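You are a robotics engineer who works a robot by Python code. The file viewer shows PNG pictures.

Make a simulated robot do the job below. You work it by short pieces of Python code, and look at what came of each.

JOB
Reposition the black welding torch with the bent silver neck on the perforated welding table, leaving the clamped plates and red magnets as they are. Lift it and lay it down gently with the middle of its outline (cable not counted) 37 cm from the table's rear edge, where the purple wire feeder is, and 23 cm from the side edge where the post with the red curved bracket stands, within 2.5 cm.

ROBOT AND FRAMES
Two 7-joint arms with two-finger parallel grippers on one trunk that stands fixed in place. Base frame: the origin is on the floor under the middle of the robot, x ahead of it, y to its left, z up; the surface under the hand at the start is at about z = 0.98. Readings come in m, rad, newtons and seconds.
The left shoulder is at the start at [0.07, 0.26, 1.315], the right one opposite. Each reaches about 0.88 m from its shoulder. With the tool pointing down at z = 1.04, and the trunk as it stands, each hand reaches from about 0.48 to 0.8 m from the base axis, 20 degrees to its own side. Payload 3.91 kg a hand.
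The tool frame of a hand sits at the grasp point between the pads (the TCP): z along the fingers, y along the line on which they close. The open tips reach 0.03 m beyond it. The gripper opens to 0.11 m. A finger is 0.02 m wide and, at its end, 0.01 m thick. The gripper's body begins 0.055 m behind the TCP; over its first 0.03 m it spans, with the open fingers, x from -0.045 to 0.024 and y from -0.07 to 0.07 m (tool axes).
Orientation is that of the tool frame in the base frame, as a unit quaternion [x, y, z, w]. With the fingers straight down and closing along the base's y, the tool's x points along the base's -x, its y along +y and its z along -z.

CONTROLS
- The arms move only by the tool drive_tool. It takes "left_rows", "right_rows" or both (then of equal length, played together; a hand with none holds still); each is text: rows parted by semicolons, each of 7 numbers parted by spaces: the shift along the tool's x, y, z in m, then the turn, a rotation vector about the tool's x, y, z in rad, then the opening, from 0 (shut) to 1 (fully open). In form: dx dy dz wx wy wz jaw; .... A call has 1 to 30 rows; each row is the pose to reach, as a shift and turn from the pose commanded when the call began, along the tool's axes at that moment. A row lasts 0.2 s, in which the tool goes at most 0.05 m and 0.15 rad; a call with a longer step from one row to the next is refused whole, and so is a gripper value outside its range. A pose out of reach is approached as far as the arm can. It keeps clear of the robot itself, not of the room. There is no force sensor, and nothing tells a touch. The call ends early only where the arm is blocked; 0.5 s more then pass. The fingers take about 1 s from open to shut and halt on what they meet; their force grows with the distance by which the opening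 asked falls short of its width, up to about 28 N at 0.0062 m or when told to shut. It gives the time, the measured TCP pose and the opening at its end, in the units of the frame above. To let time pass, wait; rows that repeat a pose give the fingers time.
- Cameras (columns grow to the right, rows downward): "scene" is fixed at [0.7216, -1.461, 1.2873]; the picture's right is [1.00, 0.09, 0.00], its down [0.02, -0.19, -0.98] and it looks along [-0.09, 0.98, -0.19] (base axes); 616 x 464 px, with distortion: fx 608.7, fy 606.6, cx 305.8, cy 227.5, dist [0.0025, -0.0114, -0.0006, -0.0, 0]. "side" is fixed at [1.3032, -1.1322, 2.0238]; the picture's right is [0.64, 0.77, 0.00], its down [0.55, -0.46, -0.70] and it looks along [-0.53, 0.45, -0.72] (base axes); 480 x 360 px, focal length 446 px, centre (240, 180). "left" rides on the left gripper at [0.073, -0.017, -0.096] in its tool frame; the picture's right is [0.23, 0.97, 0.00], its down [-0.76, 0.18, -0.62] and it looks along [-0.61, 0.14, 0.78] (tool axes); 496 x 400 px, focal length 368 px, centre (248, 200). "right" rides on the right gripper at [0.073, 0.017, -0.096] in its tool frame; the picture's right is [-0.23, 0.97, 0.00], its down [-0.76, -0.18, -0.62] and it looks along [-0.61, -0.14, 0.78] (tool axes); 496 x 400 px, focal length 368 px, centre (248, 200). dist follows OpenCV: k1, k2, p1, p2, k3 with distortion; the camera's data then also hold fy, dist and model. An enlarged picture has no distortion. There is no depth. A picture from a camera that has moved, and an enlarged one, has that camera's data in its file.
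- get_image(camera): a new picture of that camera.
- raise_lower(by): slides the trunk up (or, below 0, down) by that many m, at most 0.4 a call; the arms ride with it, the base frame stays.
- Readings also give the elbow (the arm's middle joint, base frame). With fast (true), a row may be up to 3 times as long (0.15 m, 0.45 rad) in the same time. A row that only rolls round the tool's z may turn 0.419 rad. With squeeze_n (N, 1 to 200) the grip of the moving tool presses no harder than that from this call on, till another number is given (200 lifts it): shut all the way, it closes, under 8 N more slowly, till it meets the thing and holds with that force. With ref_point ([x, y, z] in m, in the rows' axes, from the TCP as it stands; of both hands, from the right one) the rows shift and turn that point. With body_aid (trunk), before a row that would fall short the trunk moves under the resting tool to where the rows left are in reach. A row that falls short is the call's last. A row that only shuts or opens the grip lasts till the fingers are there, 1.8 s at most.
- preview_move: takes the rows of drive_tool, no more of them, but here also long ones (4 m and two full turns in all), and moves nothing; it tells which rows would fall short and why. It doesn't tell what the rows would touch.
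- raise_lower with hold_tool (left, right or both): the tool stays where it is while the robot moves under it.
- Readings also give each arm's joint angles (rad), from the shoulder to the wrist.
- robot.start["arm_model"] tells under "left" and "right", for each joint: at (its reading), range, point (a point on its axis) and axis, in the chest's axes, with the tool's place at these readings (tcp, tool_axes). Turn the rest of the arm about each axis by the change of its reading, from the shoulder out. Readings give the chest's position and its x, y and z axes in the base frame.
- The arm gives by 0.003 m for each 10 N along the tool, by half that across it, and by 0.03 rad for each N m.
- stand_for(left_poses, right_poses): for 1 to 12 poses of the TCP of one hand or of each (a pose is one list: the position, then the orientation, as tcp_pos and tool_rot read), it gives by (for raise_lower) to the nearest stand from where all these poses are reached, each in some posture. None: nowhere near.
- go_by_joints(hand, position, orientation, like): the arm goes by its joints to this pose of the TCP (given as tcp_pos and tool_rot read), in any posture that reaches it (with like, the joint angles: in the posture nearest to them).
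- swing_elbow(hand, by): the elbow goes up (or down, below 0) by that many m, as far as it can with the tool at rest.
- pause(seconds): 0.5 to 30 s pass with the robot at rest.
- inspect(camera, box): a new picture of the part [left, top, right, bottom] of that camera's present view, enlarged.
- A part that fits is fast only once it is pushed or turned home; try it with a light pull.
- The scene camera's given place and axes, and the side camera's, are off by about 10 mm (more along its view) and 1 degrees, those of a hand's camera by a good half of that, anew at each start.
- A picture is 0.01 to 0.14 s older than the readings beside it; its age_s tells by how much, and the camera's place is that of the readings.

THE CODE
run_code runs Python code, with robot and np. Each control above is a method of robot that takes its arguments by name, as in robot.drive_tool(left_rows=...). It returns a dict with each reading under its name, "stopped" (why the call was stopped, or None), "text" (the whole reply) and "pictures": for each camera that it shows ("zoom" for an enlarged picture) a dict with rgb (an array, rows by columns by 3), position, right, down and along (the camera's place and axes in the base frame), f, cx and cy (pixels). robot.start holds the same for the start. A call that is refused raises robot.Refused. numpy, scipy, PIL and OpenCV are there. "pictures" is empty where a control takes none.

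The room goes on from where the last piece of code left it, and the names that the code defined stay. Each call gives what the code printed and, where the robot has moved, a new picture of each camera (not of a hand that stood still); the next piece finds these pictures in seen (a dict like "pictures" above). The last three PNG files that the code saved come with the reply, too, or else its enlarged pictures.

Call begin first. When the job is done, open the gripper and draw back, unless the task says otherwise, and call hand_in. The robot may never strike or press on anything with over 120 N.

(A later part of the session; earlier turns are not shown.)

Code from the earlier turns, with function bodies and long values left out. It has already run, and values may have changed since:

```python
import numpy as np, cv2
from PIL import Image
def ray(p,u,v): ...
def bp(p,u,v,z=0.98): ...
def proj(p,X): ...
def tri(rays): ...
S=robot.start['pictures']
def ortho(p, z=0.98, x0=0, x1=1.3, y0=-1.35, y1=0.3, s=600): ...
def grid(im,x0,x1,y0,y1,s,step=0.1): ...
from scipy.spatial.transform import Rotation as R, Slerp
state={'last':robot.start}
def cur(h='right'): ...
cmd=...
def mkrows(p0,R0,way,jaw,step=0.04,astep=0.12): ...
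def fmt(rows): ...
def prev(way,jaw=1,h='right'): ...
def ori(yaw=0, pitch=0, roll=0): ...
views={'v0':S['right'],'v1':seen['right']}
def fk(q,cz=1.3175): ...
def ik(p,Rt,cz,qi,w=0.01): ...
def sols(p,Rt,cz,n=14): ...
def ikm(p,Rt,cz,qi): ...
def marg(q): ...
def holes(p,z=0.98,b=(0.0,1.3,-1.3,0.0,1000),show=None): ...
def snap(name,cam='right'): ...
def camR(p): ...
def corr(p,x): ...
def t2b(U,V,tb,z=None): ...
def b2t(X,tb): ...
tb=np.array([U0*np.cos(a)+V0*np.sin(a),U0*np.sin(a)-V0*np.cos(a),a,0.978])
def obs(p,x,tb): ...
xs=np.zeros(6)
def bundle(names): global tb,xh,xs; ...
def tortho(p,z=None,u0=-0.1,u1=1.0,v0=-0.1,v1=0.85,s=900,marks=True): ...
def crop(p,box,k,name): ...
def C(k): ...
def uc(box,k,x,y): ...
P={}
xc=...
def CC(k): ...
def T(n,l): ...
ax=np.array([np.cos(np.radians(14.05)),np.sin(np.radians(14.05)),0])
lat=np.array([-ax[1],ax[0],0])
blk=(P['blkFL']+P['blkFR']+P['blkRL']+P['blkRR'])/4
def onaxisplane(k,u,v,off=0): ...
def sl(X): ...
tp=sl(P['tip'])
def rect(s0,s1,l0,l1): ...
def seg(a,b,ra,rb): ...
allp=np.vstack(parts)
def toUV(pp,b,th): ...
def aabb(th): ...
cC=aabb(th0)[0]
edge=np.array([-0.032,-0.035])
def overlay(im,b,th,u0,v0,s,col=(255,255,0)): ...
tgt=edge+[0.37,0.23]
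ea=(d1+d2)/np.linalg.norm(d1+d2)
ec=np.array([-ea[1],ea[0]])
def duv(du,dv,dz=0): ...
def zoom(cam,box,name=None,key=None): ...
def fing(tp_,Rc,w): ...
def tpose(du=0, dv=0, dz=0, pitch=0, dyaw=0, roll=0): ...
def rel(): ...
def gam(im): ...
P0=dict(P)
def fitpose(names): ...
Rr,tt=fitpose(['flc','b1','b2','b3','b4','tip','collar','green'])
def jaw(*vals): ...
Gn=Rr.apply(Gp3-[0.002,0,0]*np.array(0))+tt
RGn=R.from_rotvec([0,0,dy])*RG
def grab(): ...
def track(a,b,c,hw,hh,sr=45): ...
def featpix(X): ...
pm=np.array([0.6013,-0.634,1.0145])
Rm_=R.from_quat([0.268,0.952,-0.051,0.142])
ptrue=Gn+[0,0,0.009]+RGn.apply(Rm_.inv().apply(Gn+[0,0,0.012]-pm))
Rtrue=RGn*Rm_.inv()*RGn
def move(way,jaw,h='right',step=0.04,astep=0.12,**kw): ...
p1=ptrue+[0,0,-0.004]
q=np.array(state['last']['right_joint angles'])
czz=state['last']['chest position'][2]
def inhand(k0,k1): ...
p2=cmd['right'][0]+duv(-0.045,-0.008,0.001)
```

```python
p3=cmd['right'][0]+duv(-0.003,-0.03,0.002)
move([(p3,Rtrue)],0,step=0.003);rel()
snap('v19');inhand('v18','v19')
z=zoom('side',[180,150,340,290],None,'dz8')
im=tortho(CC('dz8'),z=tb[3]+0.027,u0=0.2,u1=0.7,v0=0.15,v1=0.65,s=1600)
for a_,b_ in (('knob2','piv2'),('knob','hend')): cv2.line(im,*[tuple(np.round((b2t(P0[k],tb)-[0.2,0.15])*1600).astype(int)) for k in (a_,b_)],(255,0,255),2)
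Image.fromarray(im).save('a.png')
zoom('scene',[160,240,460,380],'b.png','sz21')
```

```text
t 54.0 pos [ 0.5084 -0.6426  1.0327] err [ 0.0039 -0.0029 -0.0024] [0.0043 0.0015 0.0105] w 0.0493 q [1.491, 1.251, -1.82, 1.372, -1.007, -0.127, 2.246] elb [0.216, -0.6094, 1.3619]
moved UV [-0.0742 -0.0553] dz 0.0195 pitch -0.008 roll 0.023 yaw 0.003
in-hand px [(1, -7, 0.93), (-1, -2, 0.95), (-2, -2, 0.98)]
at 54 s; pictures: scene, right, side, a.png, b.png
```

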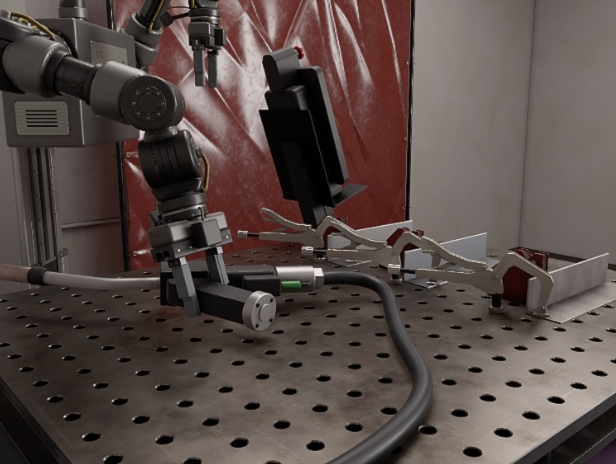

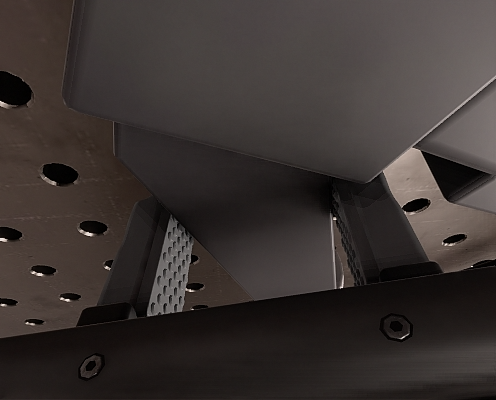

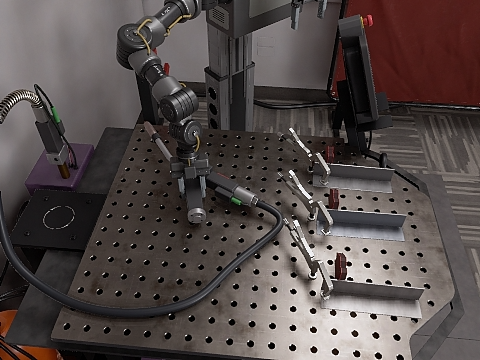

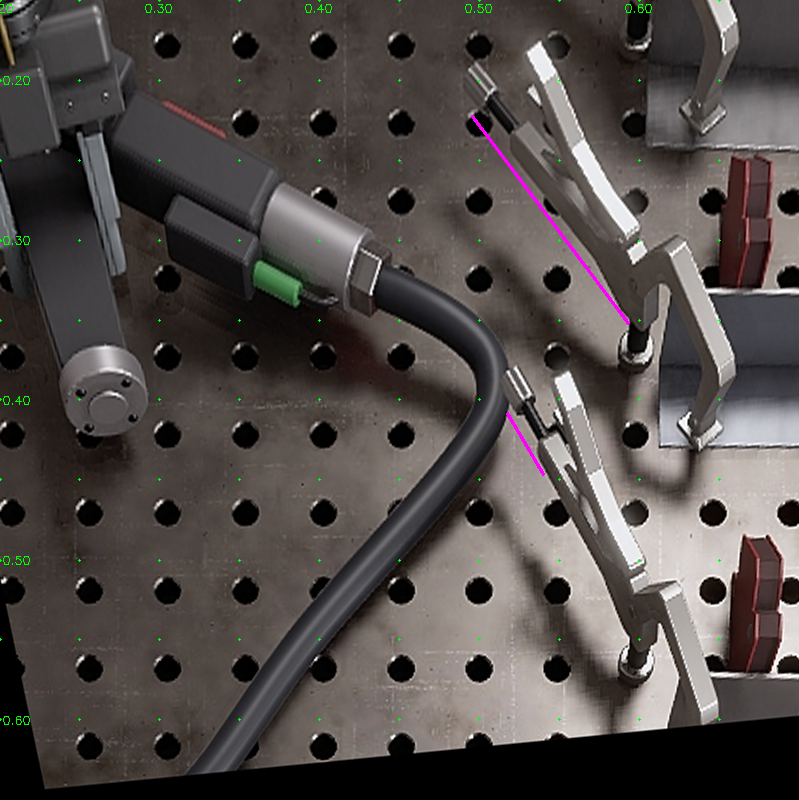

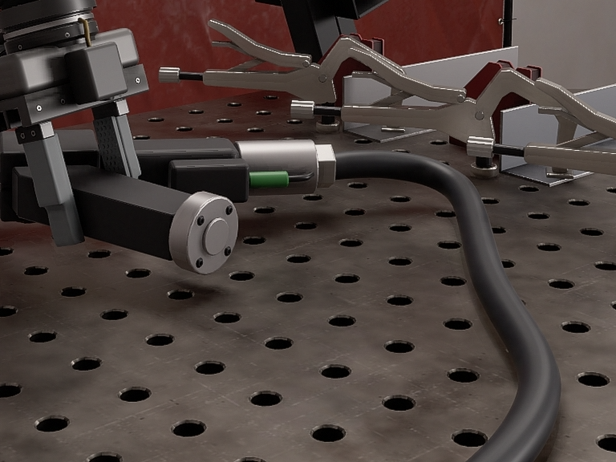

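```python
def inhand(k0,k1):
    a=cv2.cvtColor(gam(views[k0]['rgb']),cv2.COLOR_RGB2GRAY);b=cv2.cvtColor(gam(views[k1]['rgb']),cv2.COLOR_RGB2GRAY)
    out=[]
    for c,hw,hh in (((122,124),14,14),((366,178),16,12),((426,152),14,10)):
        out.append(track(a,b,c,hw,hh,25))
    print('in-hand px',out);return out
p4=cmd['right'][0]+duv(-0.010,-0.008,0.0)
move([(p4,Rtrue)],0,step=0.003);snap('v20');inhand('v19','v20')
for i in (1,2):
    move([(p4+[0,0,0.011*i],R.from_rotvec(lat*0.015*i)*Rtrue)],0,step=0.003);rel();snap('v21');o=inhand('v19','v21')
    if abs(o[1][1])>5: print('slip');break
zoom('scene',[0,200,460,400],'a.png')
Image.fromarray(np.hstack([gam(views['v19']['rgb']),gam(views['v21']['rgb'])])).save('b.png')
```

```text
t 55.5 pos [ 0.4954 -0.6457  1.0311] err [ 0.0037 -0.0046 -0.004 ] [0.0032 0.0021 0.0187] w 0.0493 q [1.484, 1.288, -1.815, 1.417, -1.004, -0.141, 2.246] elb [0.2003, -0.6159, 1.3614]
in-hand px [(0, 0, 0.98), (0, 0, 1.0), (0, 0, 1.0)]
t 56.7 pos [ 0.496  -0.6439  1.0435] err [ 0.0043 -0.0028 -0.0026] [0.0006 0.     0.0156] w 0.0493 q [1.51, 1.285, -1.803, 1.421, -1.056, -0.145, 2.25] elb [0.2054, -0.6147, 1.3671]
moved UV [-0.0839 -0.0631] dz 0.0303 pitch 0.006 roll 0.018 yaw 0.008
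in-hand px [(0, 1, 0.94), (0, 0, 0.99), (0, 0, 0.99)]
t 57.9 pos [ 0.4947 -0.6435  1.0537] err [ 0.003  -0.0024 -0.0034] [0.0021 0.0009 0.0186] w 0.0493 q [1.534, 1.283, -1.792, 1.415, -1.105, -0.141, 2.243] elb [0.208, -0.6139, 1.3692]
moved UV [-0.0845 -0.0643] dz 0.0405 pitch 0.022 roll 0.020 yaw 0.011
in-hand px [(0, 2, 0.87), (0, 0, 0.99), (0, 0, 0.97)]
at 58 s; pictures: scene, right, side, a.png, b.png
```

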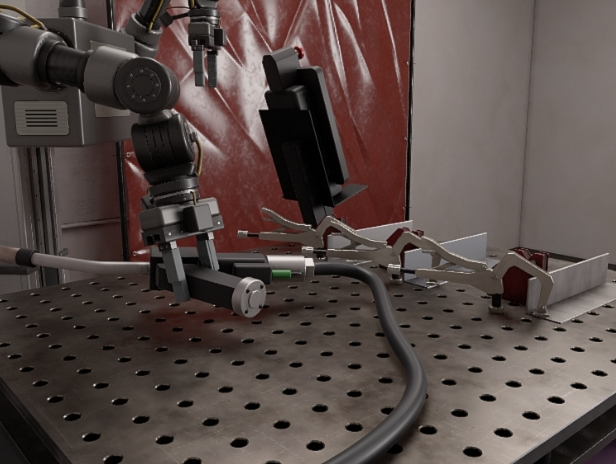

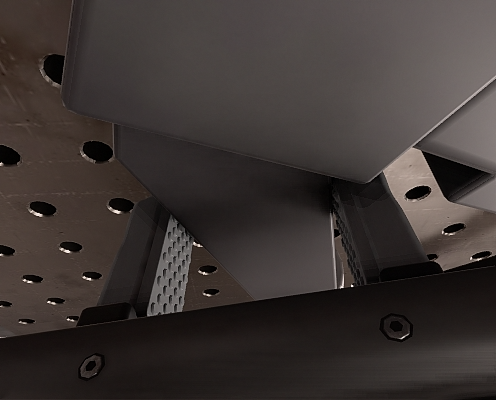

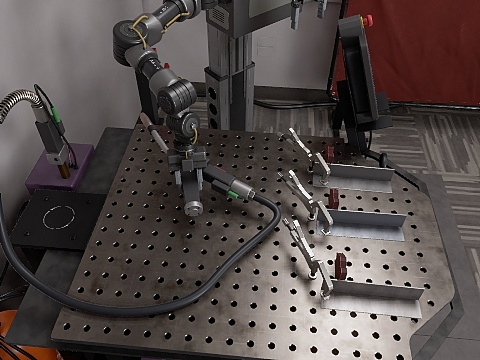

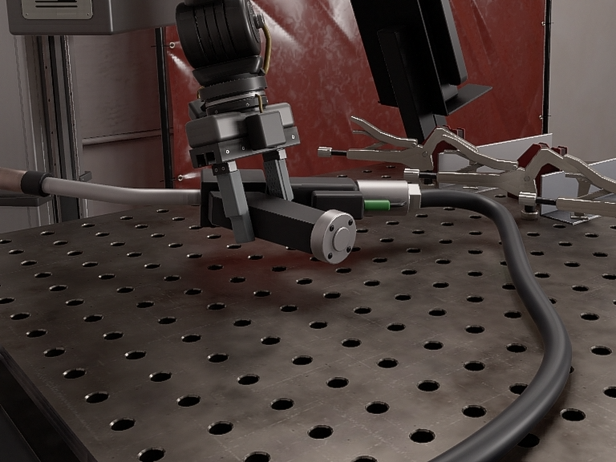

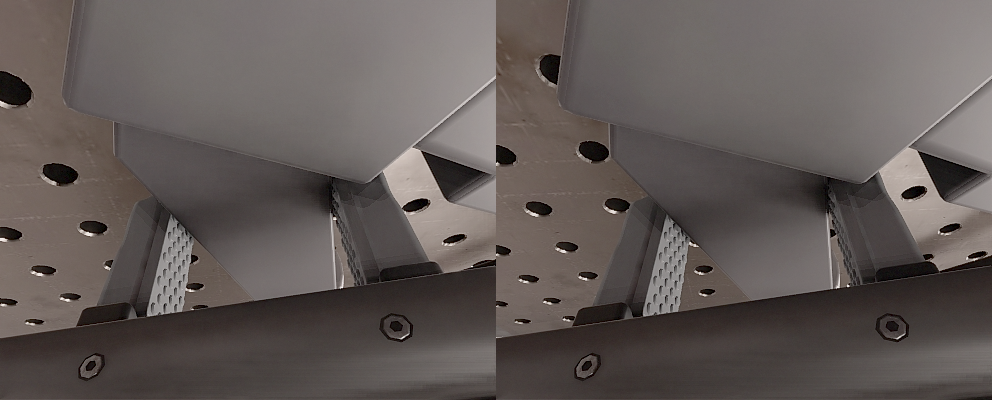

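```python
Rup=R.from_rotvec(lat*0.03)*Rtrue
for dz,dv in ((0.034,0),(0.047,0),(0.047,-0.008)):
    move([(p4+duv(0,dv,dz),Rup)],0,step=0.003);rel();snap('v22');o=inhand('v19','v22')
    if abs(o[1][1])>5: print('slip');break
zoom('scene',[140,230,340,380],'a.png','sz22')
a_=zoom('side',[165,170,265,245],None,'dz9');b_=zoom('side',[115,90,195,150],None,'dz10')
Image.fromarray(np.hstack([a_['rgb'],b_['rgb']])).save('b.png')
zoom('scene',[0,205,100,280],'c.png','sz23')
```

```text
t 59.4 pos [ 0.4957 -0.6439  1.066 ] err [ 0.004  -0.0028 -0.0031] [0.0048 0.0022 0.0169] w 0.0493 q [1.559, 1.288, -1.777, 1.422, -1.145, -0.14, 2.246] elb [0.2074, -0.6152, 1.3702]
moved UV [-0.0841 -0.0633] dz 0.0528 pitch 0.022 roll 0.023 yaw 0.009
in-hand px [(12, 6, 0.56), (0, 0, 0.98), (1, 0, 0.98)]
t 60.6 pos [ 0.4959 -0.6442  1.0784] err [ 0.0042 -0.0031 -0.0037] [0.0053 0.0041 0.0168] w 0.0493 q [1.583, 1.293, -1.761, 1.431, -1.187, -0.14, 2.248] elb [0.2023, -0.6149, 1.3742]
moved UV [-0.0842 -0.063 ] dz 0.0652 pitch 0.024 roll 0.024 yaw 0.009
in-hand px [(11, 7, 0.56), (-1, 1, 0.98), (1, 0, 0.93)]
t 61.5 pos [ 0.489  -0.6385  1.0792] err [ 0.0029 -0.0031 -0.0029] [0.0061 0.0059 0.0148] w 0.0493 q [1.583, 1.307, -1.758, 1.471, -1.194, -0.154, 2.274] elb [0.1993, -0.6155, 1.3761]
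moved UV [-0.085  -0.0719] dz 0.0660 pitch 0.025 roll 0.025 yaw 0.007
in-hand px [(11, 7, 0.57), (-1, 1, 0.97), (1, 0, 0.98)]
at 62 s; pictures: scene, right, side, a.png, b.png, c.png
```

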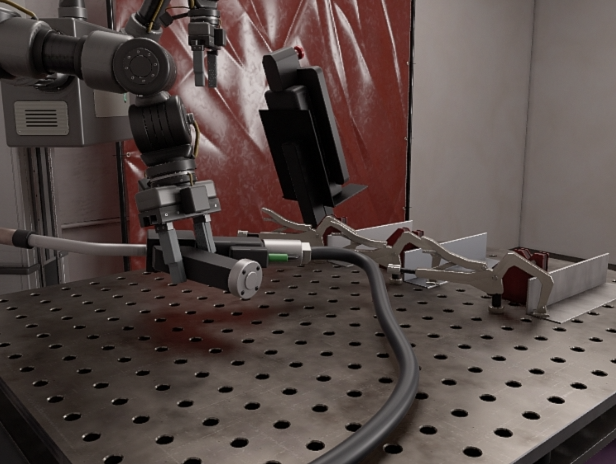

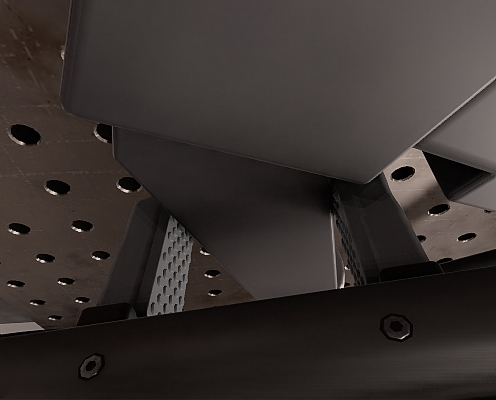

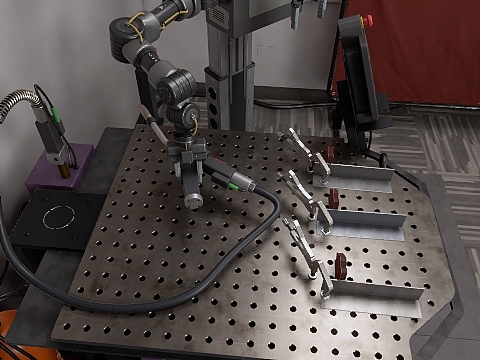

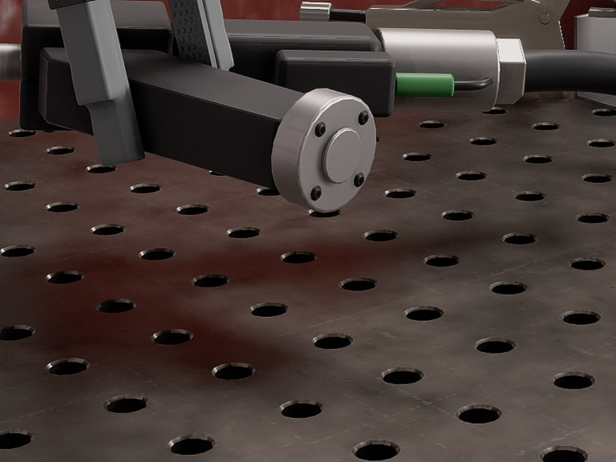

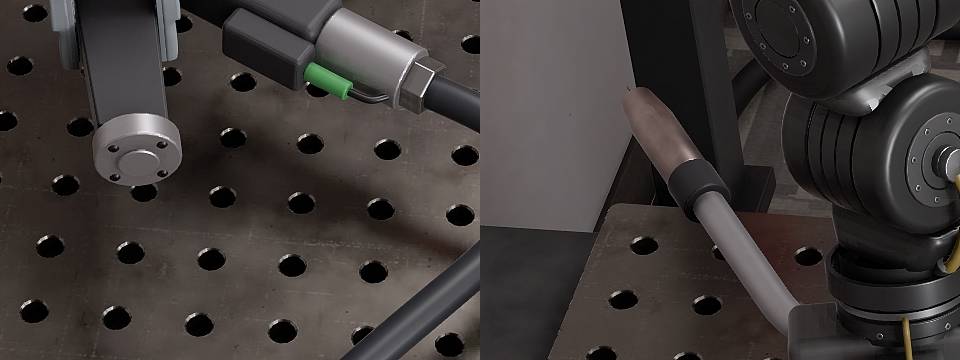

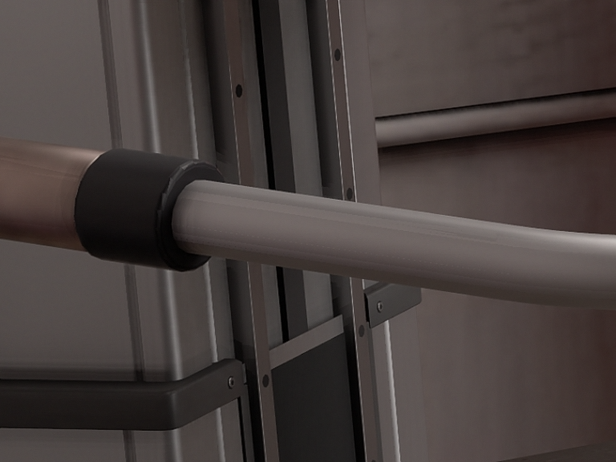

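```python
P1=dict(P)  # flat on the table
R1,t1=Rr,tt
T('flc',[('sz22',(344,155)),('dz9',(138,162))])
T('b1',[('sz22',(320,130)),('dz9',(113,148))])
T('b2',[('sz22',(364,117)),('dz9',(162,144))])
T('b3',[('sz22',(315,192)),('dz9',(114,177))])
T('b4',[('sz22',(360,179)),('dz9',(163,173))])
T('collar',[('sz23',(186,216)),('dz10',(229,201))])
T('green',[('sz22',(452,85)),('dz9',(346,90))])
def fit2(names):
    A=np.array([P1[n] for n in names]);B=np.array([P[n] for n in names])
    Rr,_=R.align_vectors(B-B.mean(0),A-A.mean(0));t=B.mean(0)-Rr.apply(A.mean(0))
    rv=Rr.as_rotvec();print('res',np.linalg.norm(Rr.apply(A)+t-B,axis=1),'pitch %.3f roll %.3f yaw %.3f'%(rv@lat,rv@ax,rv[2]))
    return Rr,t
blk1=R1.apply(blk)+t1;ax1=R1.apply(ax);ax1[2]=0;ax1/=np.linalg.norm(ax1);lat1=np.array([-ax1[1],ax1[0],0])
def body(s,l,h): X=blk1+ax1*s+lat1*l;X[2]=tb[3]+h;return X
LOW={'blkFL':body(-.033,.029,0),'blkFR':body(-.033,-.029,0),'blkRL':body(.033,.029,0),'blkRR':body(.033,-.029,0),'flange':body(.092,-.138,0),'cyl':body(.2,0,.004),'tip':body(-.289,.093,.017)}
def report(Rr,t):
    print({k:round((Rr.apply(X)+t)[2]-tb[3],4) for k,X in LOW.items()})
    b=b2t(Rr.apply(body(0,0,.026))+t,tb);a_=Rr.apply(ax1);th=tb[2]-np.arctan2(a_[1],a_[0])
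    w=toUV(allp,b,th);print('blk',b,'theta %.1f'%np.degrees(th),'outline middle from edges',(w.min(0)+w.max(0))/2-edge,'carried C',toUV(cC,b,th)-edge,'nut',toUV(np.array([.217,0]),b,th),'tip',toUV(tp,b,th))
    return b,th
Rh,th_=fit2(['flc','b1','b2','b3','b4','collar','green']);report(Rh,th_)
cmd_at=cmd['right'];meas_at=cur()
def cmd_for(bUV,theta,h,pitch=0):
    # commanded TCP pose that puts the block at bUV, heading theta, bottom at height h
    a1=np.arctan2(ax1[1],ax1[0]);Rz=R.from_rotvec([0,0,tb[2]-theta-a1]);Rd=Rz*R.from_rotvec(lat1*pitch)
    c=body(0,0,.026);td=t2b(bUV[0],bUV[1],tb,z=tb[3]+.026+h)-Rd.apply(c)
    D=Rd*Rh.inv()
    return D.apply(cmd_at[0]-th_)+td, D*cmd_at[1]
thg=np.radians(31.5);bg_=tgt-toUV((aabb(thg)[0]+cC)/2,np.zeros(2),thg);print('goal blk',bg_)
pg,Rg=cmd_for(bg_,thg,0);print(pg,b2t(pg,tb)-b2t(cmd_at[0],tb),pg[2]-cmd_at[0][2],(Rg*cmd_at[1].inv()).as_rotvec())
```

```text
flc [ 0.5866 -0.6879  1.0584] h 0.0811 UV [0.2606 0.397 ] res 0.0001
b1 [ 0.5787 -0.6992  1.0724] h 0.0951 UV [0.2471 0.3994] res 0.0001
b2 [ 0.5938 -0.6749  1.0717] h 0.0944 UV [0.2748 0.3928] res 0.0002
b3 [ 0.5762 -0.6994  1.0449] h 0.0676 UV [0.2451 0.3979] res 0.0005
b4 [ 0.5914 -0.6746  1.0434] h 0.0662 UV [0.2734 0.3909] res 0.0002
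collar [ 0.2396 -0.6003  1.0888] h 0.1115 UV [0.0761 0.0903] res 0.0009
green [ 0.6188 -0.5555  1.0566] h 0.0793 UV [0.3767 0.3257] res 0.0003
res [0.0007 0.0006 0.0003 0.0002 0.0006 0.0003 0.0002] pitch 0.081 roll 0.033 yaw 0.061
{'blkFL': np.float64(0.072), 'blkFR': np.float64(0.0699), 'blkRL': np.float64(0.0668), 'blkRR': np.float64(0.0646), 'flange': np.float64(0.0559), 'cyl': np.float64(0.0565), 'tip': np.float64(0.1116)}
blk [0.2357 0.2229] theta 25.8 outline middle from edges [0.2555 0.2387] carried C [0.2586 0.2308] nut [0.4312 0.3172] tip [0.0156 0.0135]
goal blk [0.3441 0.2234]
[ 0.5569 -0.5629  1.0178] [ 0.1013 -0.0016] -0.06429781781651167 [-0.014  -0.0865 -0.0986]
at 62 s; pictures: none, as the robot has not moved
```

```python
move([cmd_for([0.236,0.223],np.radians(29),0.035,0.05)],0,step=0.003,astep=0.01);snap('v23');inhand('v19','v23')
move([cmd_for([0.236,0.223],np.radians(30),0.014,0.035)],0,step=0.003,astep=0.01);snap('v23');inhand('v19','v23')
def topview(name,key='dz8',box=[180,150,340,290]):
    zoom('side',box,None,key)
    im=tortho(CC(key),z=tb[3]+0.027,u0=0.2,u1=0.7,v0=0.15,v1=0.65,s=1600)
    for a_,b_ in (('knob2','piv2'),('knob','hend')): cv2.line(im,*[tuple(np.round((b2t(P0[k],tb)-[0.2,0.15])*1600).astype(int)) for k in (a_,b_)],(255,0,255),2)
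    Image.fromarray(im).save(name)
topview('a.png')
zoom('scene',[160,240,460,380],'b.png','sz24')
zoom('scene',[310,235,430,325],'c.png','sz25')
```

```text
t 64.1 pos [ 0.4869 -0.6385  1.0491] err [ 0.0039 -0.0015 -0.0027] [0.0093 0.0039 0.0294] w 0.0498 q [1.497, 1.319, -1.768, 1.503, -1.075, -0.215, 2.323] elb [0.1957, -0.6187, 1.367]
in-hand px [(-5, 17, 0.71), (-4, 1, 0.94), (5, -1, 0.92)]
t 66.0 pos [ 0.4853 -0.6389  1.0284] err [ 0.0035 -0.0012 -0.0027] [0.0083 0.0017 0.0335] w 0.0502 q [1.44, 1.316, -1.775, 1.496, -0.993, -0.225, 2.332] elb [0.1923, -0.6184, 1.3575]
in-hand px [(-7, 9, 0.64), (-6, -6, 0.84), (4, -7, 0.93)]
at 66 s; pictures: scene, right, side, a.png, b.png, c.png
```

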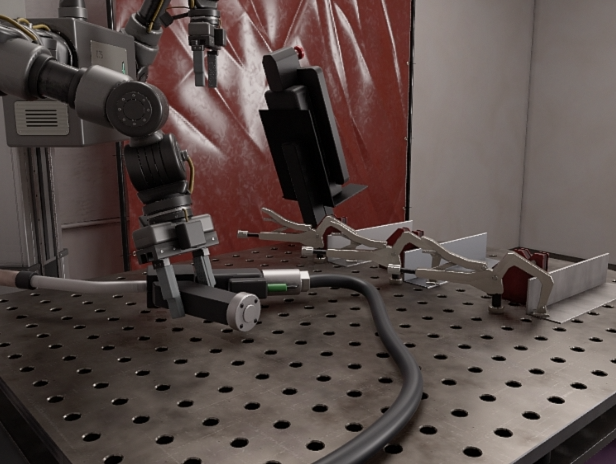

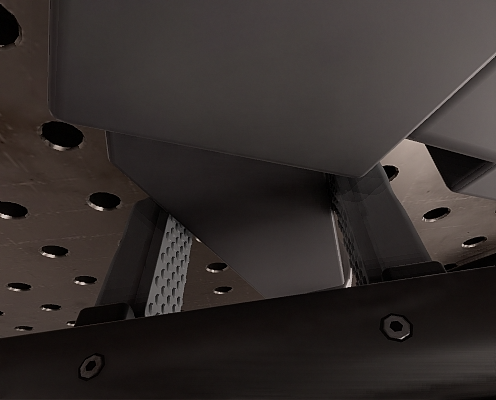

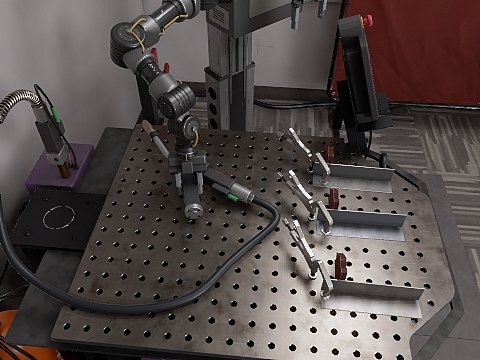

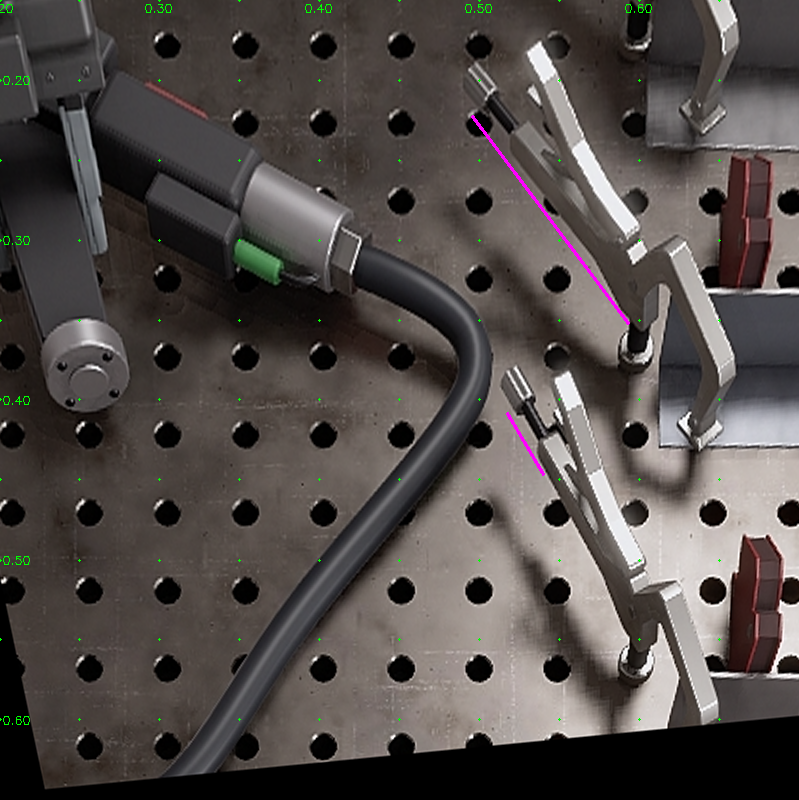

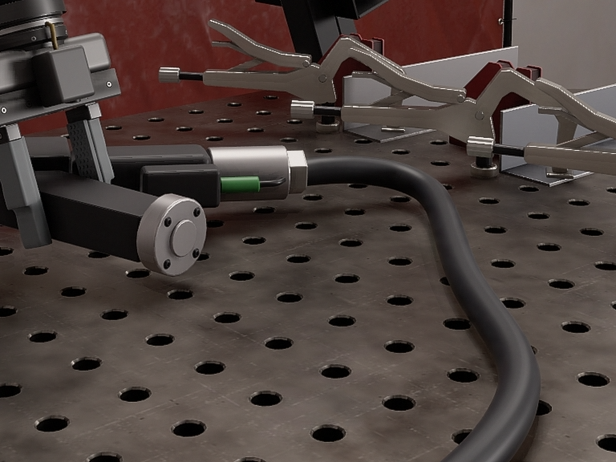

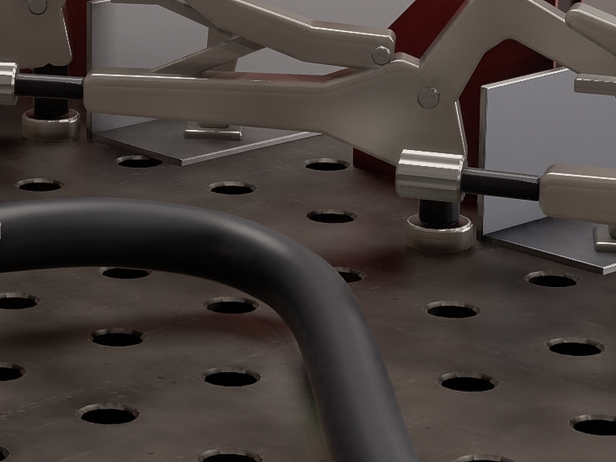

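```python
def inhand(k0,k1,c0=((360,174),(426,145))):
    a=cv2.cvtColor(gam(views[k0]['rgb']),cv2.COLOR_RGB2GRAY);b=cv2.cvtColor(gam(views[k1]['rgb']),cv2.COLOR_RGB2GRAY)
    out=[track(a,b,c,14,11,25) for c in c0];print('in-hand px',out);return out
move([(cmd['right'][0]+duv(0.035,0.002,0.0),cmd['right'][1])],0,step=0.003);snap('v24');inhand('v23','v24')
topview('a.png')
zoom('scene',[160,240,460,380],'b.png','sz24')
zoom('scene',[330,235,450,325],'c.png','sz25')
```

```text
t 68.7 pos [ 0.5104 -0.6181  1.0279] err [ 0.0024 -0.0036 -0.0032] [0.0055 0.0121 0.0072] w 0.0503 q [1.445, 1.229, -1.778, 1.456, -1.025, -0.237, 2.405] elb [0.2257, -0.6082, 1.3588]
in-hand px [(2, -12, 0.77), (-10, -10, 0.8)]
at 69 s; pictures: scene, right, side, a.png, b.png, c.png
```

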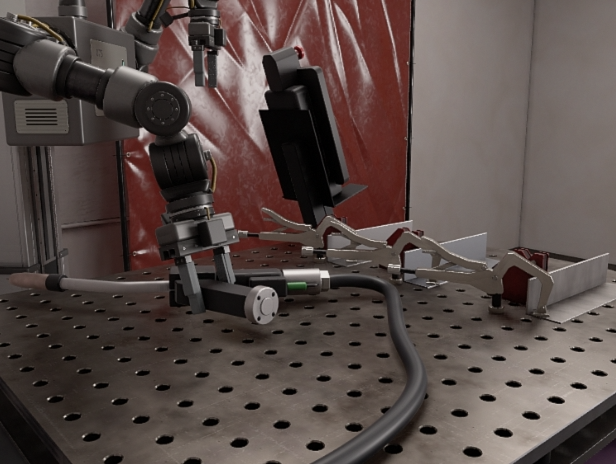

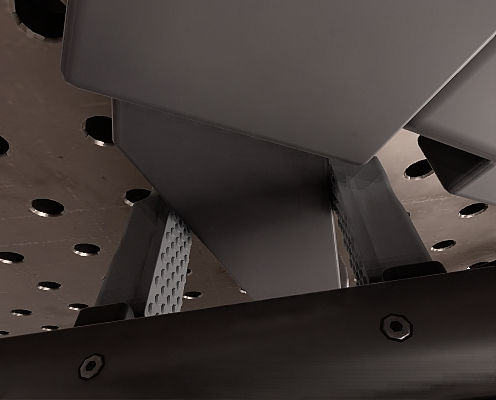

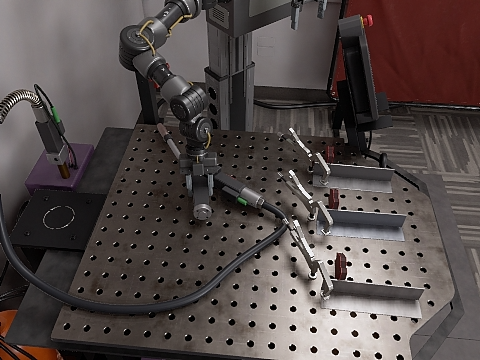

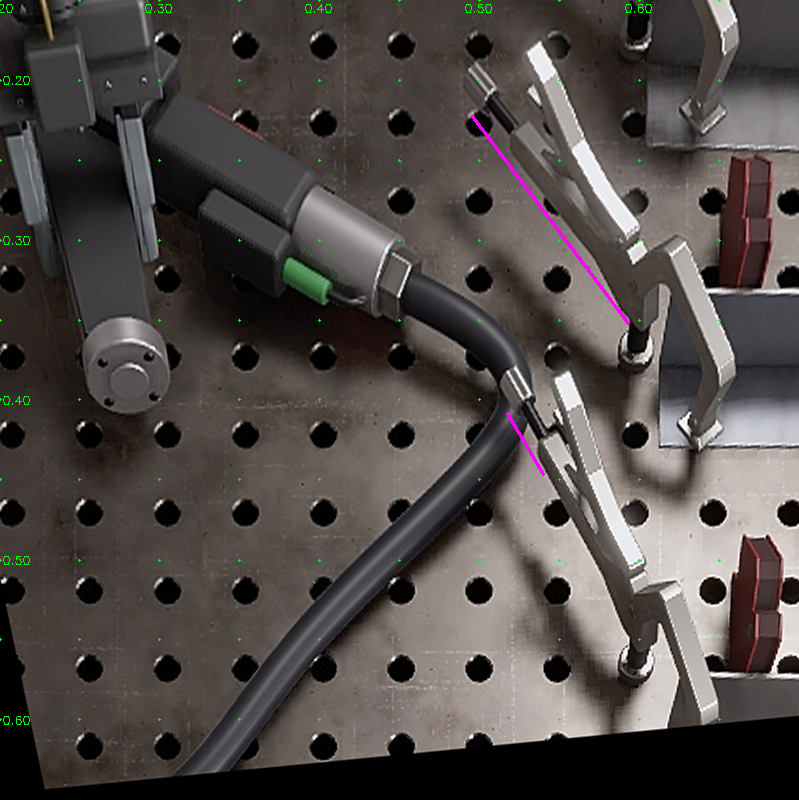

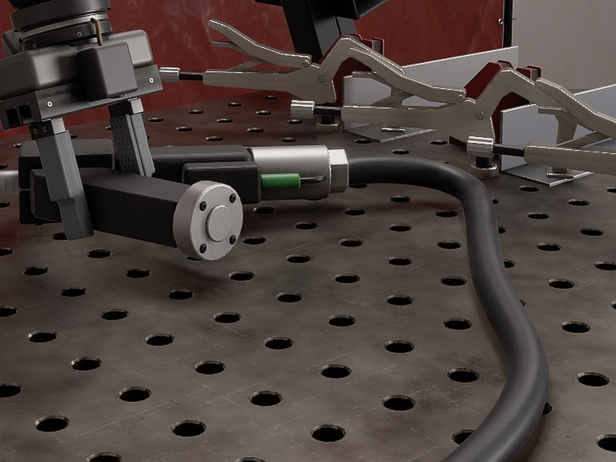

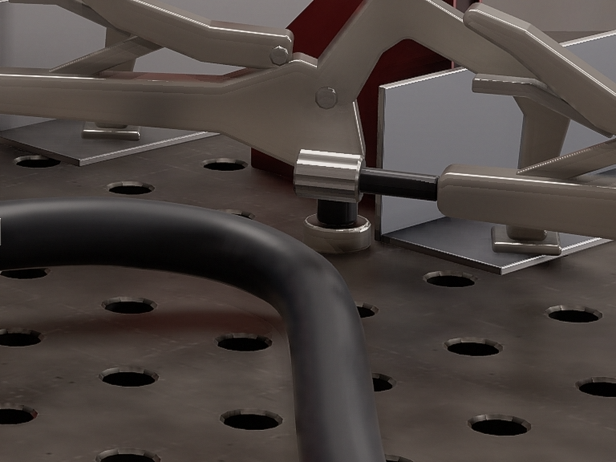

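```python
zoom('scene',[160,240,360,390],'a.png','sz22')
a_=zoom('side',[175,175,275,250],None,'dz9');b_=zoom('side',[130,105,210,165],None,'dz10')
Image.fromarray(np.hstack([a_['rgb'],b_['rgb']])).save('b.png')
zoom('scene',[0,245,100,320],'c.png','sz23')
```

```text
at 69 s; pictures: a.png, b.png, c.png
```

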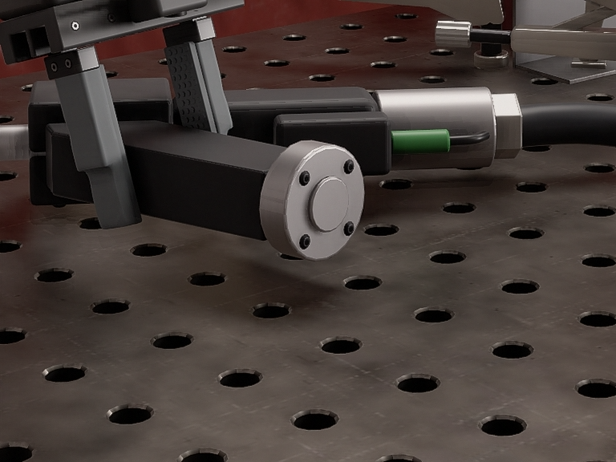

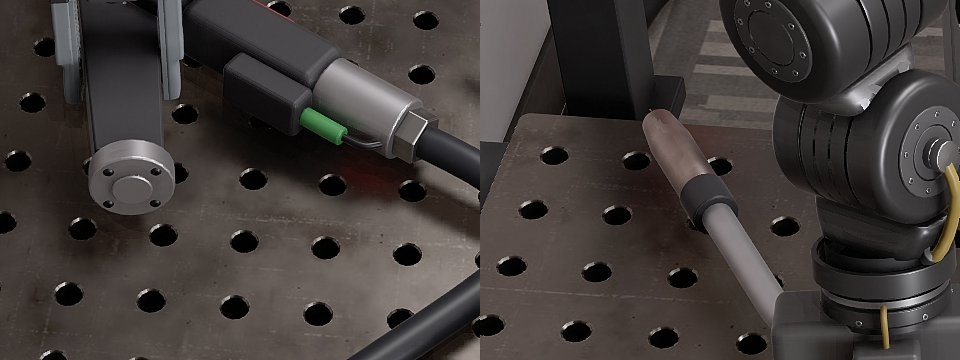

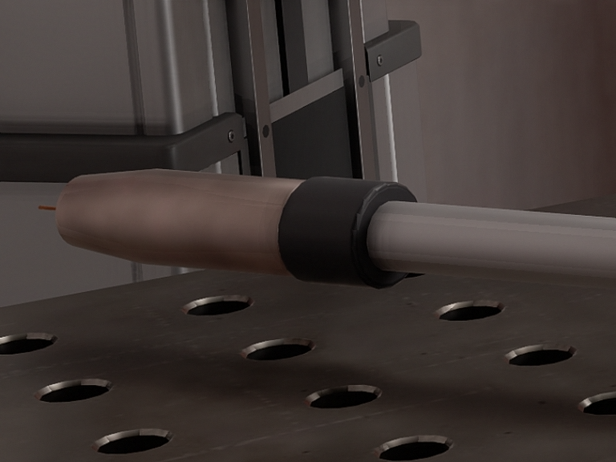

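```python
T('flc',[('sz22',(331,202)),('dz9',(132,190))])
T('b1',[('sz22',(304,177)),('dz9',(107,172))])
T('b2',[('sz22',(349,167)),('dz9',(157,171))])
T('b3',[('sz22',(305,240)),('dz9',(107,204))])
T('b4',[('sz22',(350,229)),('dz9',(157,203))])
T('collar',[('sz23',(380,235)),('dz10',(237,213))])
T('tip',[('sz23',(65,211)),('dz10',(176,120))])
T('green',[('sz22',(448,141)),('dz9',(342,135))])
Rh,th_=fit2(['flc','b1','b2','b3','b4','collar','green','tip']);report(Rh,th_)
```

```text
flc [ 0.6055 -0.6743  1.0187] h 0.0414 UV [0.2836 0.4007] res 0.0006
b1 [ 0.5952 -0.6841  1.0333] h 0.0560 UV [0.2694 0.4004] res 0.0005
b2 [ 0.6116 -0.6593  1.0303] h 0.0530 UV [0.2985 0.3943] res 0.0004
b3 [ 0.5955 -0.6865  1.0054] h 0.0281 UV [0.2679 0.4023] res 0.0005
b4 [ 0.6118 -0.6611  1.0018] h 0.0246 UV [0.2973 0.3958] res 0.0004
collar [ 0.2634 -0.5623  1.0107] h 0.0335 UV [0.1197 0.0802] res 0.0011
tip [ 0.1683 -0.5429  1.0096] h 0.0323 UV [ 0.0659 -0.0006] res 0.0016
green [ 0.6463 -0.5428  1.0081] h 0.0309 UV [0.4052 0.3362] res 0.0001
res [0.0015 0.0014 0.0008 0.0009 0.0016 0.0007 0.0011 0.0005] pitch 0.021 roll -0.073 yaw -0.008
{'blkFL': np.float64(0.0053), 'blkFR': np.float64(0.0095), 'blkRL': np.float64(0.0038), 'blkRR': np.float64(0.008), 'flange': np.float64(0.0145), 'cyl': np.float64(0.0061), 'tip': np.float64(0.0235)}
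blk [0.2704 0.2241] theta 29.8 outline middle from edges [0.2947 0.233 ] carried C [0.2952 0.2315] nut [0.4587 0.3321] tip [ 0.0657 -0.0003]
at 69 s; pictures: none, as the robot has not moved
```

```python
cmd_at=cmd['right'];meas_at=cur()
b_,t_=report(Rh,th_)
move([cmd_for(b_,t_,0.006,0.0)],0,step=0.002,astep=0.012)
move([cmd_for(b_,t_,-0.002,0.0)],0,step=0.001,astep=0.012)
snap('v25');inhand('v24','v25',((362,162),(416,135)))
zoom('scene',[160,240,360,390],'a.png','sz22')
```

```text
{'blkFL': np.float64(0.0053), 'blkFR': np.float64(0.0095), 'blkRL': np.float64(0.0038), 'blkRR': np.float64(0.008), 'flange': np.float64(0.0145), 'cyl': np.float64(0.0061), 'tip': np.float64(0.0235)}
blk [0.2704 0.2241] theta 29.8 outline middle from edges [0.2947 0.233 ] carried C [0.2952 0.2315] nut [0.4587 0.3321] tip [ 0.0657 -0.0003]
t 70.3 pos [ 0.5121 -0.6189  1.0228] err [ 0.0042 -0.0029 -0.0035] [0.0001 0.0044 0.0136] w 0.0503 q [1.426, 1.239, -1.766, 1.417, -0.988, -0.152, 2.374] elb [0.2198, -0.6065, 1.3568]
t 72.4 pos [ 0.5111 -0.6195  1.0164] err [ 0.0032 -0.0035 -0.0019] [0.0031 0.0097 0.0054] w 0.0503 q [1.408, 1.23, -1.766, 1.4, -0.974, -0.147, 2.374] elb [0.224, -0.6082, 1.3507]
in-hand px [(0, 0, 0.92), (0, 0, 0.98)]
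at 72 s; pictures: scene, right, side, a.png
```

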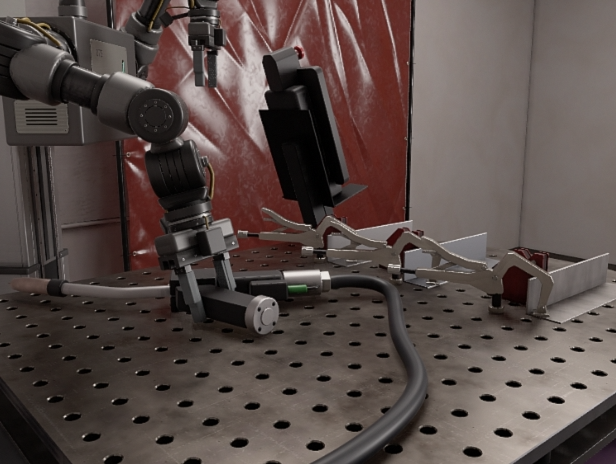

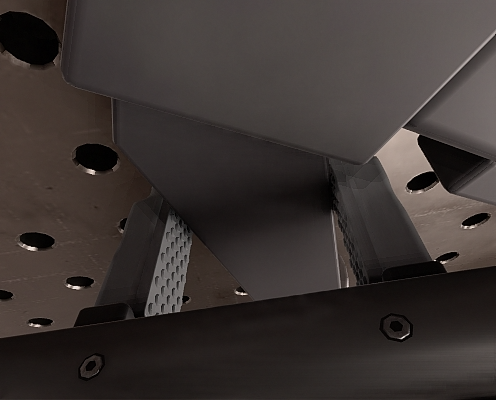

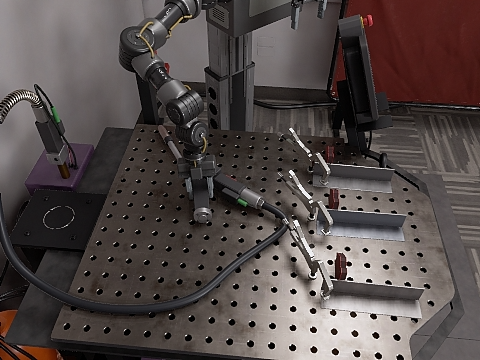

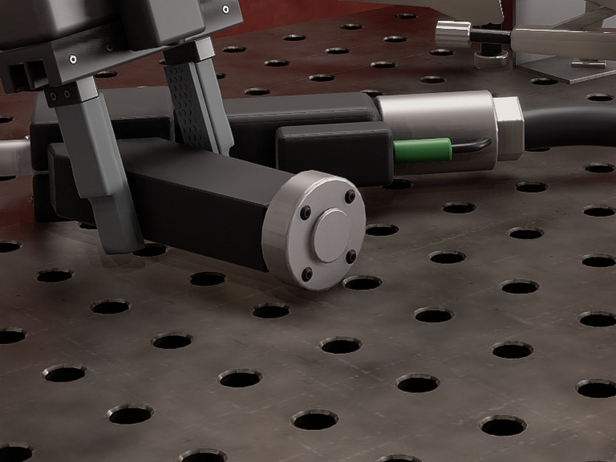

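```python
move([cmd_for(b_,t_,-0.004,0.0)],0,step=0.001,astep=0.012)
jaw(0.42,0.45,0.48,0.52,0.56,0.56)
snap('v26')
zoom('scene',[160,240,360,390],'a.png','sz22')
a_=zoom('side',[175,175,275,250],None,'dz9');bb=zoom('side',[130,105,210,165],None,'dz10')
Image.fromarray(np.hstack([a_['rgb'],bb['rgb']])).save('b.png')
zoom('scene',[0,245,100,320],'c.png','sz23')
```

```text
t 73.1 pos [ 0.5108 -0.6193  1.0163] err [ 0.0029 -0.0033 -0.    ] [0.0031 0.0097 0.0054] w 0.0503 q [1.407, 1.23, -1.766, 1.4, -0.972, -0.147, 2.372] elb [0.224, -0.6082, 1.3507]
jaw 0.0609 [0.5095, -0.6152, 1.0155]
at 76 s; pictures: scene, right, side, a.png, b.png, c.png
```

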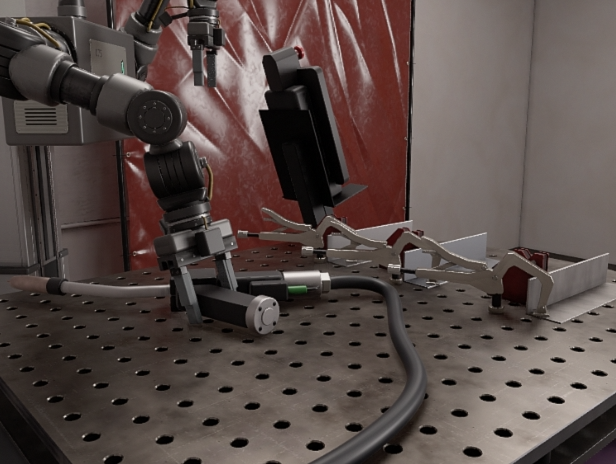

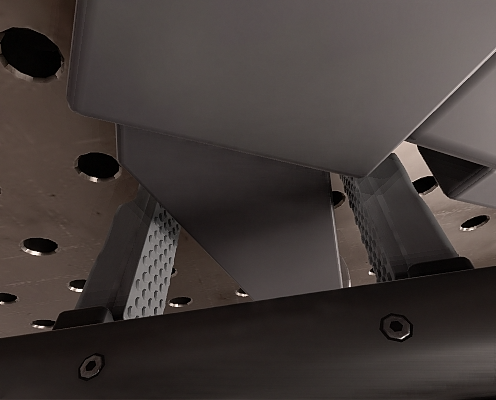

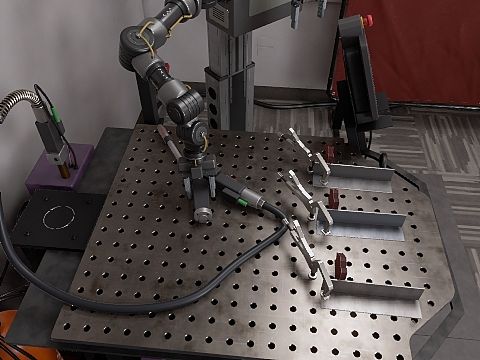

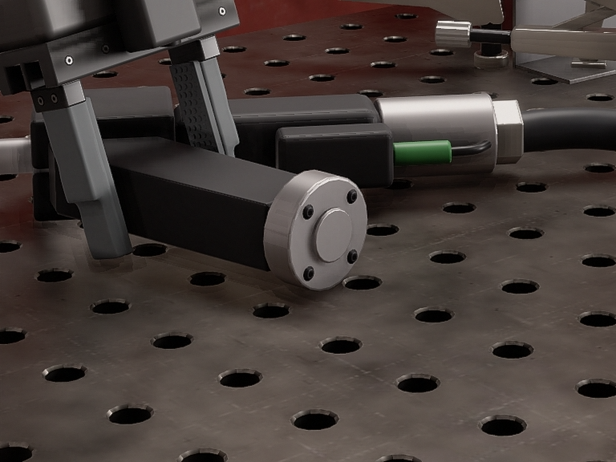

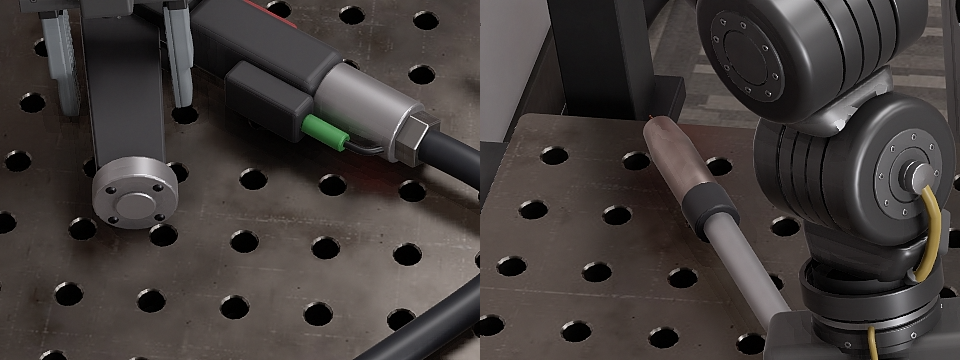

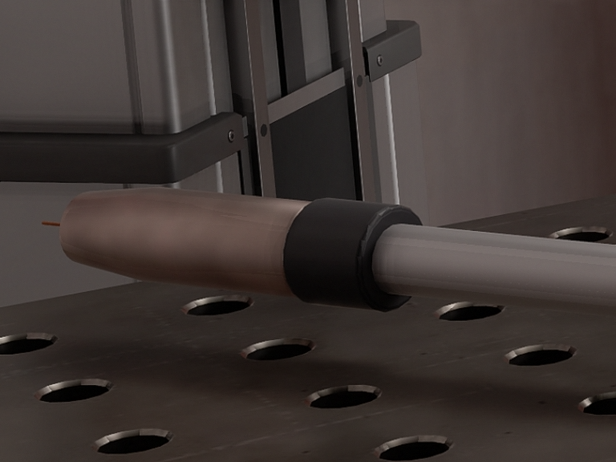

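```python
T('flc',[('sz22',(335,233)),('dz9',(135,207))])
T('b1',[('sz22',(308,211)),('dz9',(110,189))])
T('b2',[('sz22',(353,196)),('dz9',(159,186))])
T('b3',[('sz22',(308,273)),('dz9',(112,220))])
T('b4',[('sz22',(353,256)),('dz9',(160,216))])
T('collar',[('sz23',(385,257)),('dz10',(239,222))])
T('tip',[('sz23',(69,226)),('dz10',(178,126))])
T('green',[('sz22',(450,152)),('dz9',(344,141))])
Rh,th_=fit2(['flc','b1','b2','b3','b4','collar','green','tip']);b_,t_=report(Rh,th_)
axn=Rh.apply(ax1);axn[2]=0;axn/=np.linalg.norm(axn);latn=np.array([-axn[1],axn[0],0])
ean=axn*ea[0]+latn*ea[1];ecn=axn*ec[0]+latn*ec[1];yawn=np.degrees(np.arctan2(ean[1],ean[0]));bn=t2b(b_[0],b_[1],tb)
pc_,Rc=cur();print('now a,c,h',(pc_-bn)@ean,(pc_-bn)@ecn,pc_[2]-tb[3],'yaw',yawn,'tool z',Rc.apply([0,0,1])@np.array([ean,ecn,[0,0,1]]).T,'tool y',Rc.apply([0,1,0])@np.array([ean,ecn,[0,0,1]]).T)
# previous grip for comparison
b1_=blk1.copy();print('grip v15 a,c',(np.array([0.6,-0.6296,0])-b1_*[1,1,0])@(ax1*ea[0]+lat1*ea[1]),(np.array([0.6,-0.6296,0])-b1_*[1,1,0])@(ax1*ec[0]+lat1*ec[1]))
RG2=ori(yawn,-5)
def gp(a,c,h): X=bn+ean*a+ecn*c;X[2]=tb[3]+h;return X
prev([(gp(0.068,-0.029,0.045),RG2),(gp(0.060,-0.029,0.037),RG2),(gp(0.060,-0.029,0.05)+duv(0.08,0),RG2)],0.56)
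```

```text
flc [ 0.6071 -0.6743  1.0043] h 0.0271 UV [0.2848 0.4018] res 0.0007
b1 [ 0.5964 -0.6838  1.0179] h 0.0406 UV [0.2704 0.401 ] res 0.0002
b2 [ 0.6129 -0.6593  1.017 ] h 0.0397 UV [0.2994 0.3953] res 0.0000
b3 [ 0.5963 -0.6846  0.9894] h 0.0122 UV [0.2698 0.4015] res 0.0006
b4 [ 0.6126 -0.66    0.9889] h 0.0116 UV [0.2987 0.3956] res 0.0001
collar [ 0.2644 -0.5625  1.0048] h 0.0276 UV [0.1203 0.081 ] res 0.0012
tip [ 0.1688 -0.5426  1.0053] h 0.0281 UV [ 0.0666 -0.0005] res 0.0017
green [ 0.6471 -0.5417  1.002 ] h 0.0248 UV [0.4066 0.3359] res 0.0003
res [0.0022 0.0008 0.0006 0.0005 0.0007 0.0006 0.0012 0.0008] pitch 0.009 roll -0.008 yaw -0.006
{'blkFL': np.float64(0.0003), 'blkFR': np.float64(0.0007), 'blkRL': np.float64(-0.0003), 'blkRR': np.float64(0.0001), 'flange': np.float64(0.0005), 'cyl': np.float64(0.0023), 'tip': np.float64(0.0191)}
blk [0.2715 0.2243] theta 29.7 outline middle from edges [0.2956 0.2334] carried C [0.2962 0.2316] nut [0.4601 0.3316] tip [0.0661 0.0004]
now a,c,h 0.0619827332611531 -0.028856298147174296 0.038236882087127944 yaw -32.37024232201044 tool z [ 0.2859  0.0475 -0.9571] tool y [0.075  0.9946 0.0717]
grip v15 a,c 0.06405753516689455 -0.0283349453080838
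5 every row is in reach
at 76 s; pictures: scene, side
```

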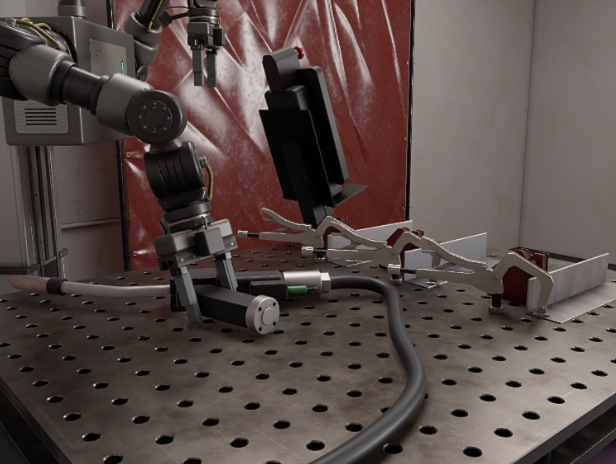

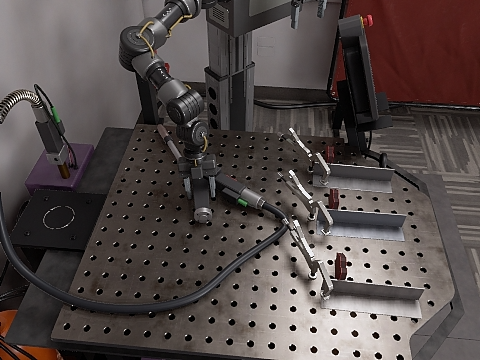

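```python
move([(gp(0.067,-0.029,0.043),cmd['right'][1]),(gp(0.067,-0.029,0.043),RG2)],0.56,step=0.004,astep=0.04)
move([(gp(0.060,-0.029,0.0375),RG2)],0.54,step=0.003)
snap('v27a')
jaw(0.46,0.40,0,0)
snap('v27');grasp_pose=cur();Gc=cmd['right'][0].copy()
move([(Gc+[0,0,0.016],RG2)],0,step=0.003);rel()
snap('v28')
Image.fromarray(np.hstack([gam(views['v27']['rgb']),gam(views['v28']['rgb'])])).save('a.png')
zoom('scene',[160,240,360,390],'b.png','sz22')
```

```text
t 78.3 pos [ 0.5144 -0.6197  1.0187] err [ 0.0007 -0.0017 -0.0016] [ 0.0016 -0.0028 -0.0011] w 0.0609 q [1.452, 1.08, -1.794, 1.124, -1.176, 0.038, 2.206] elb [0.2719, -0.5809, 1.3529]
t 79.5 pos [ 0.5104 -0.6151  1.013 ] err [ 0.0027 -0.0008 -0.0018] [ 0.0022 -0.0009 -0.0012] w 0.0591 q [1.464, 1.093, -1.841, 1.169, -1.143, 0.042, 2.243] elb [0.2653, -0.5836, 1.3542]
jaw 0.0487 [0.5106, -0.6154, 1.0133]
t 82.6 pos [ 0.5116 -0.6182  1.0271] err [ 0.0039 -0.0039 -0.0037] [-0.0219  0.0103  0.004 ] w 0.0489 q [1.501, 1.098, -1.834, 1.192, -1.199, 0.01, 2.246] elb [0.268, -0.5838, 1.3633]
moved UV [-0.0013  0.0027] dz 0.0138 pitch 0.013 roll -0.018 yaw 0.005
at 83 s; pictures: scene, right, side, a.png, b.png
```

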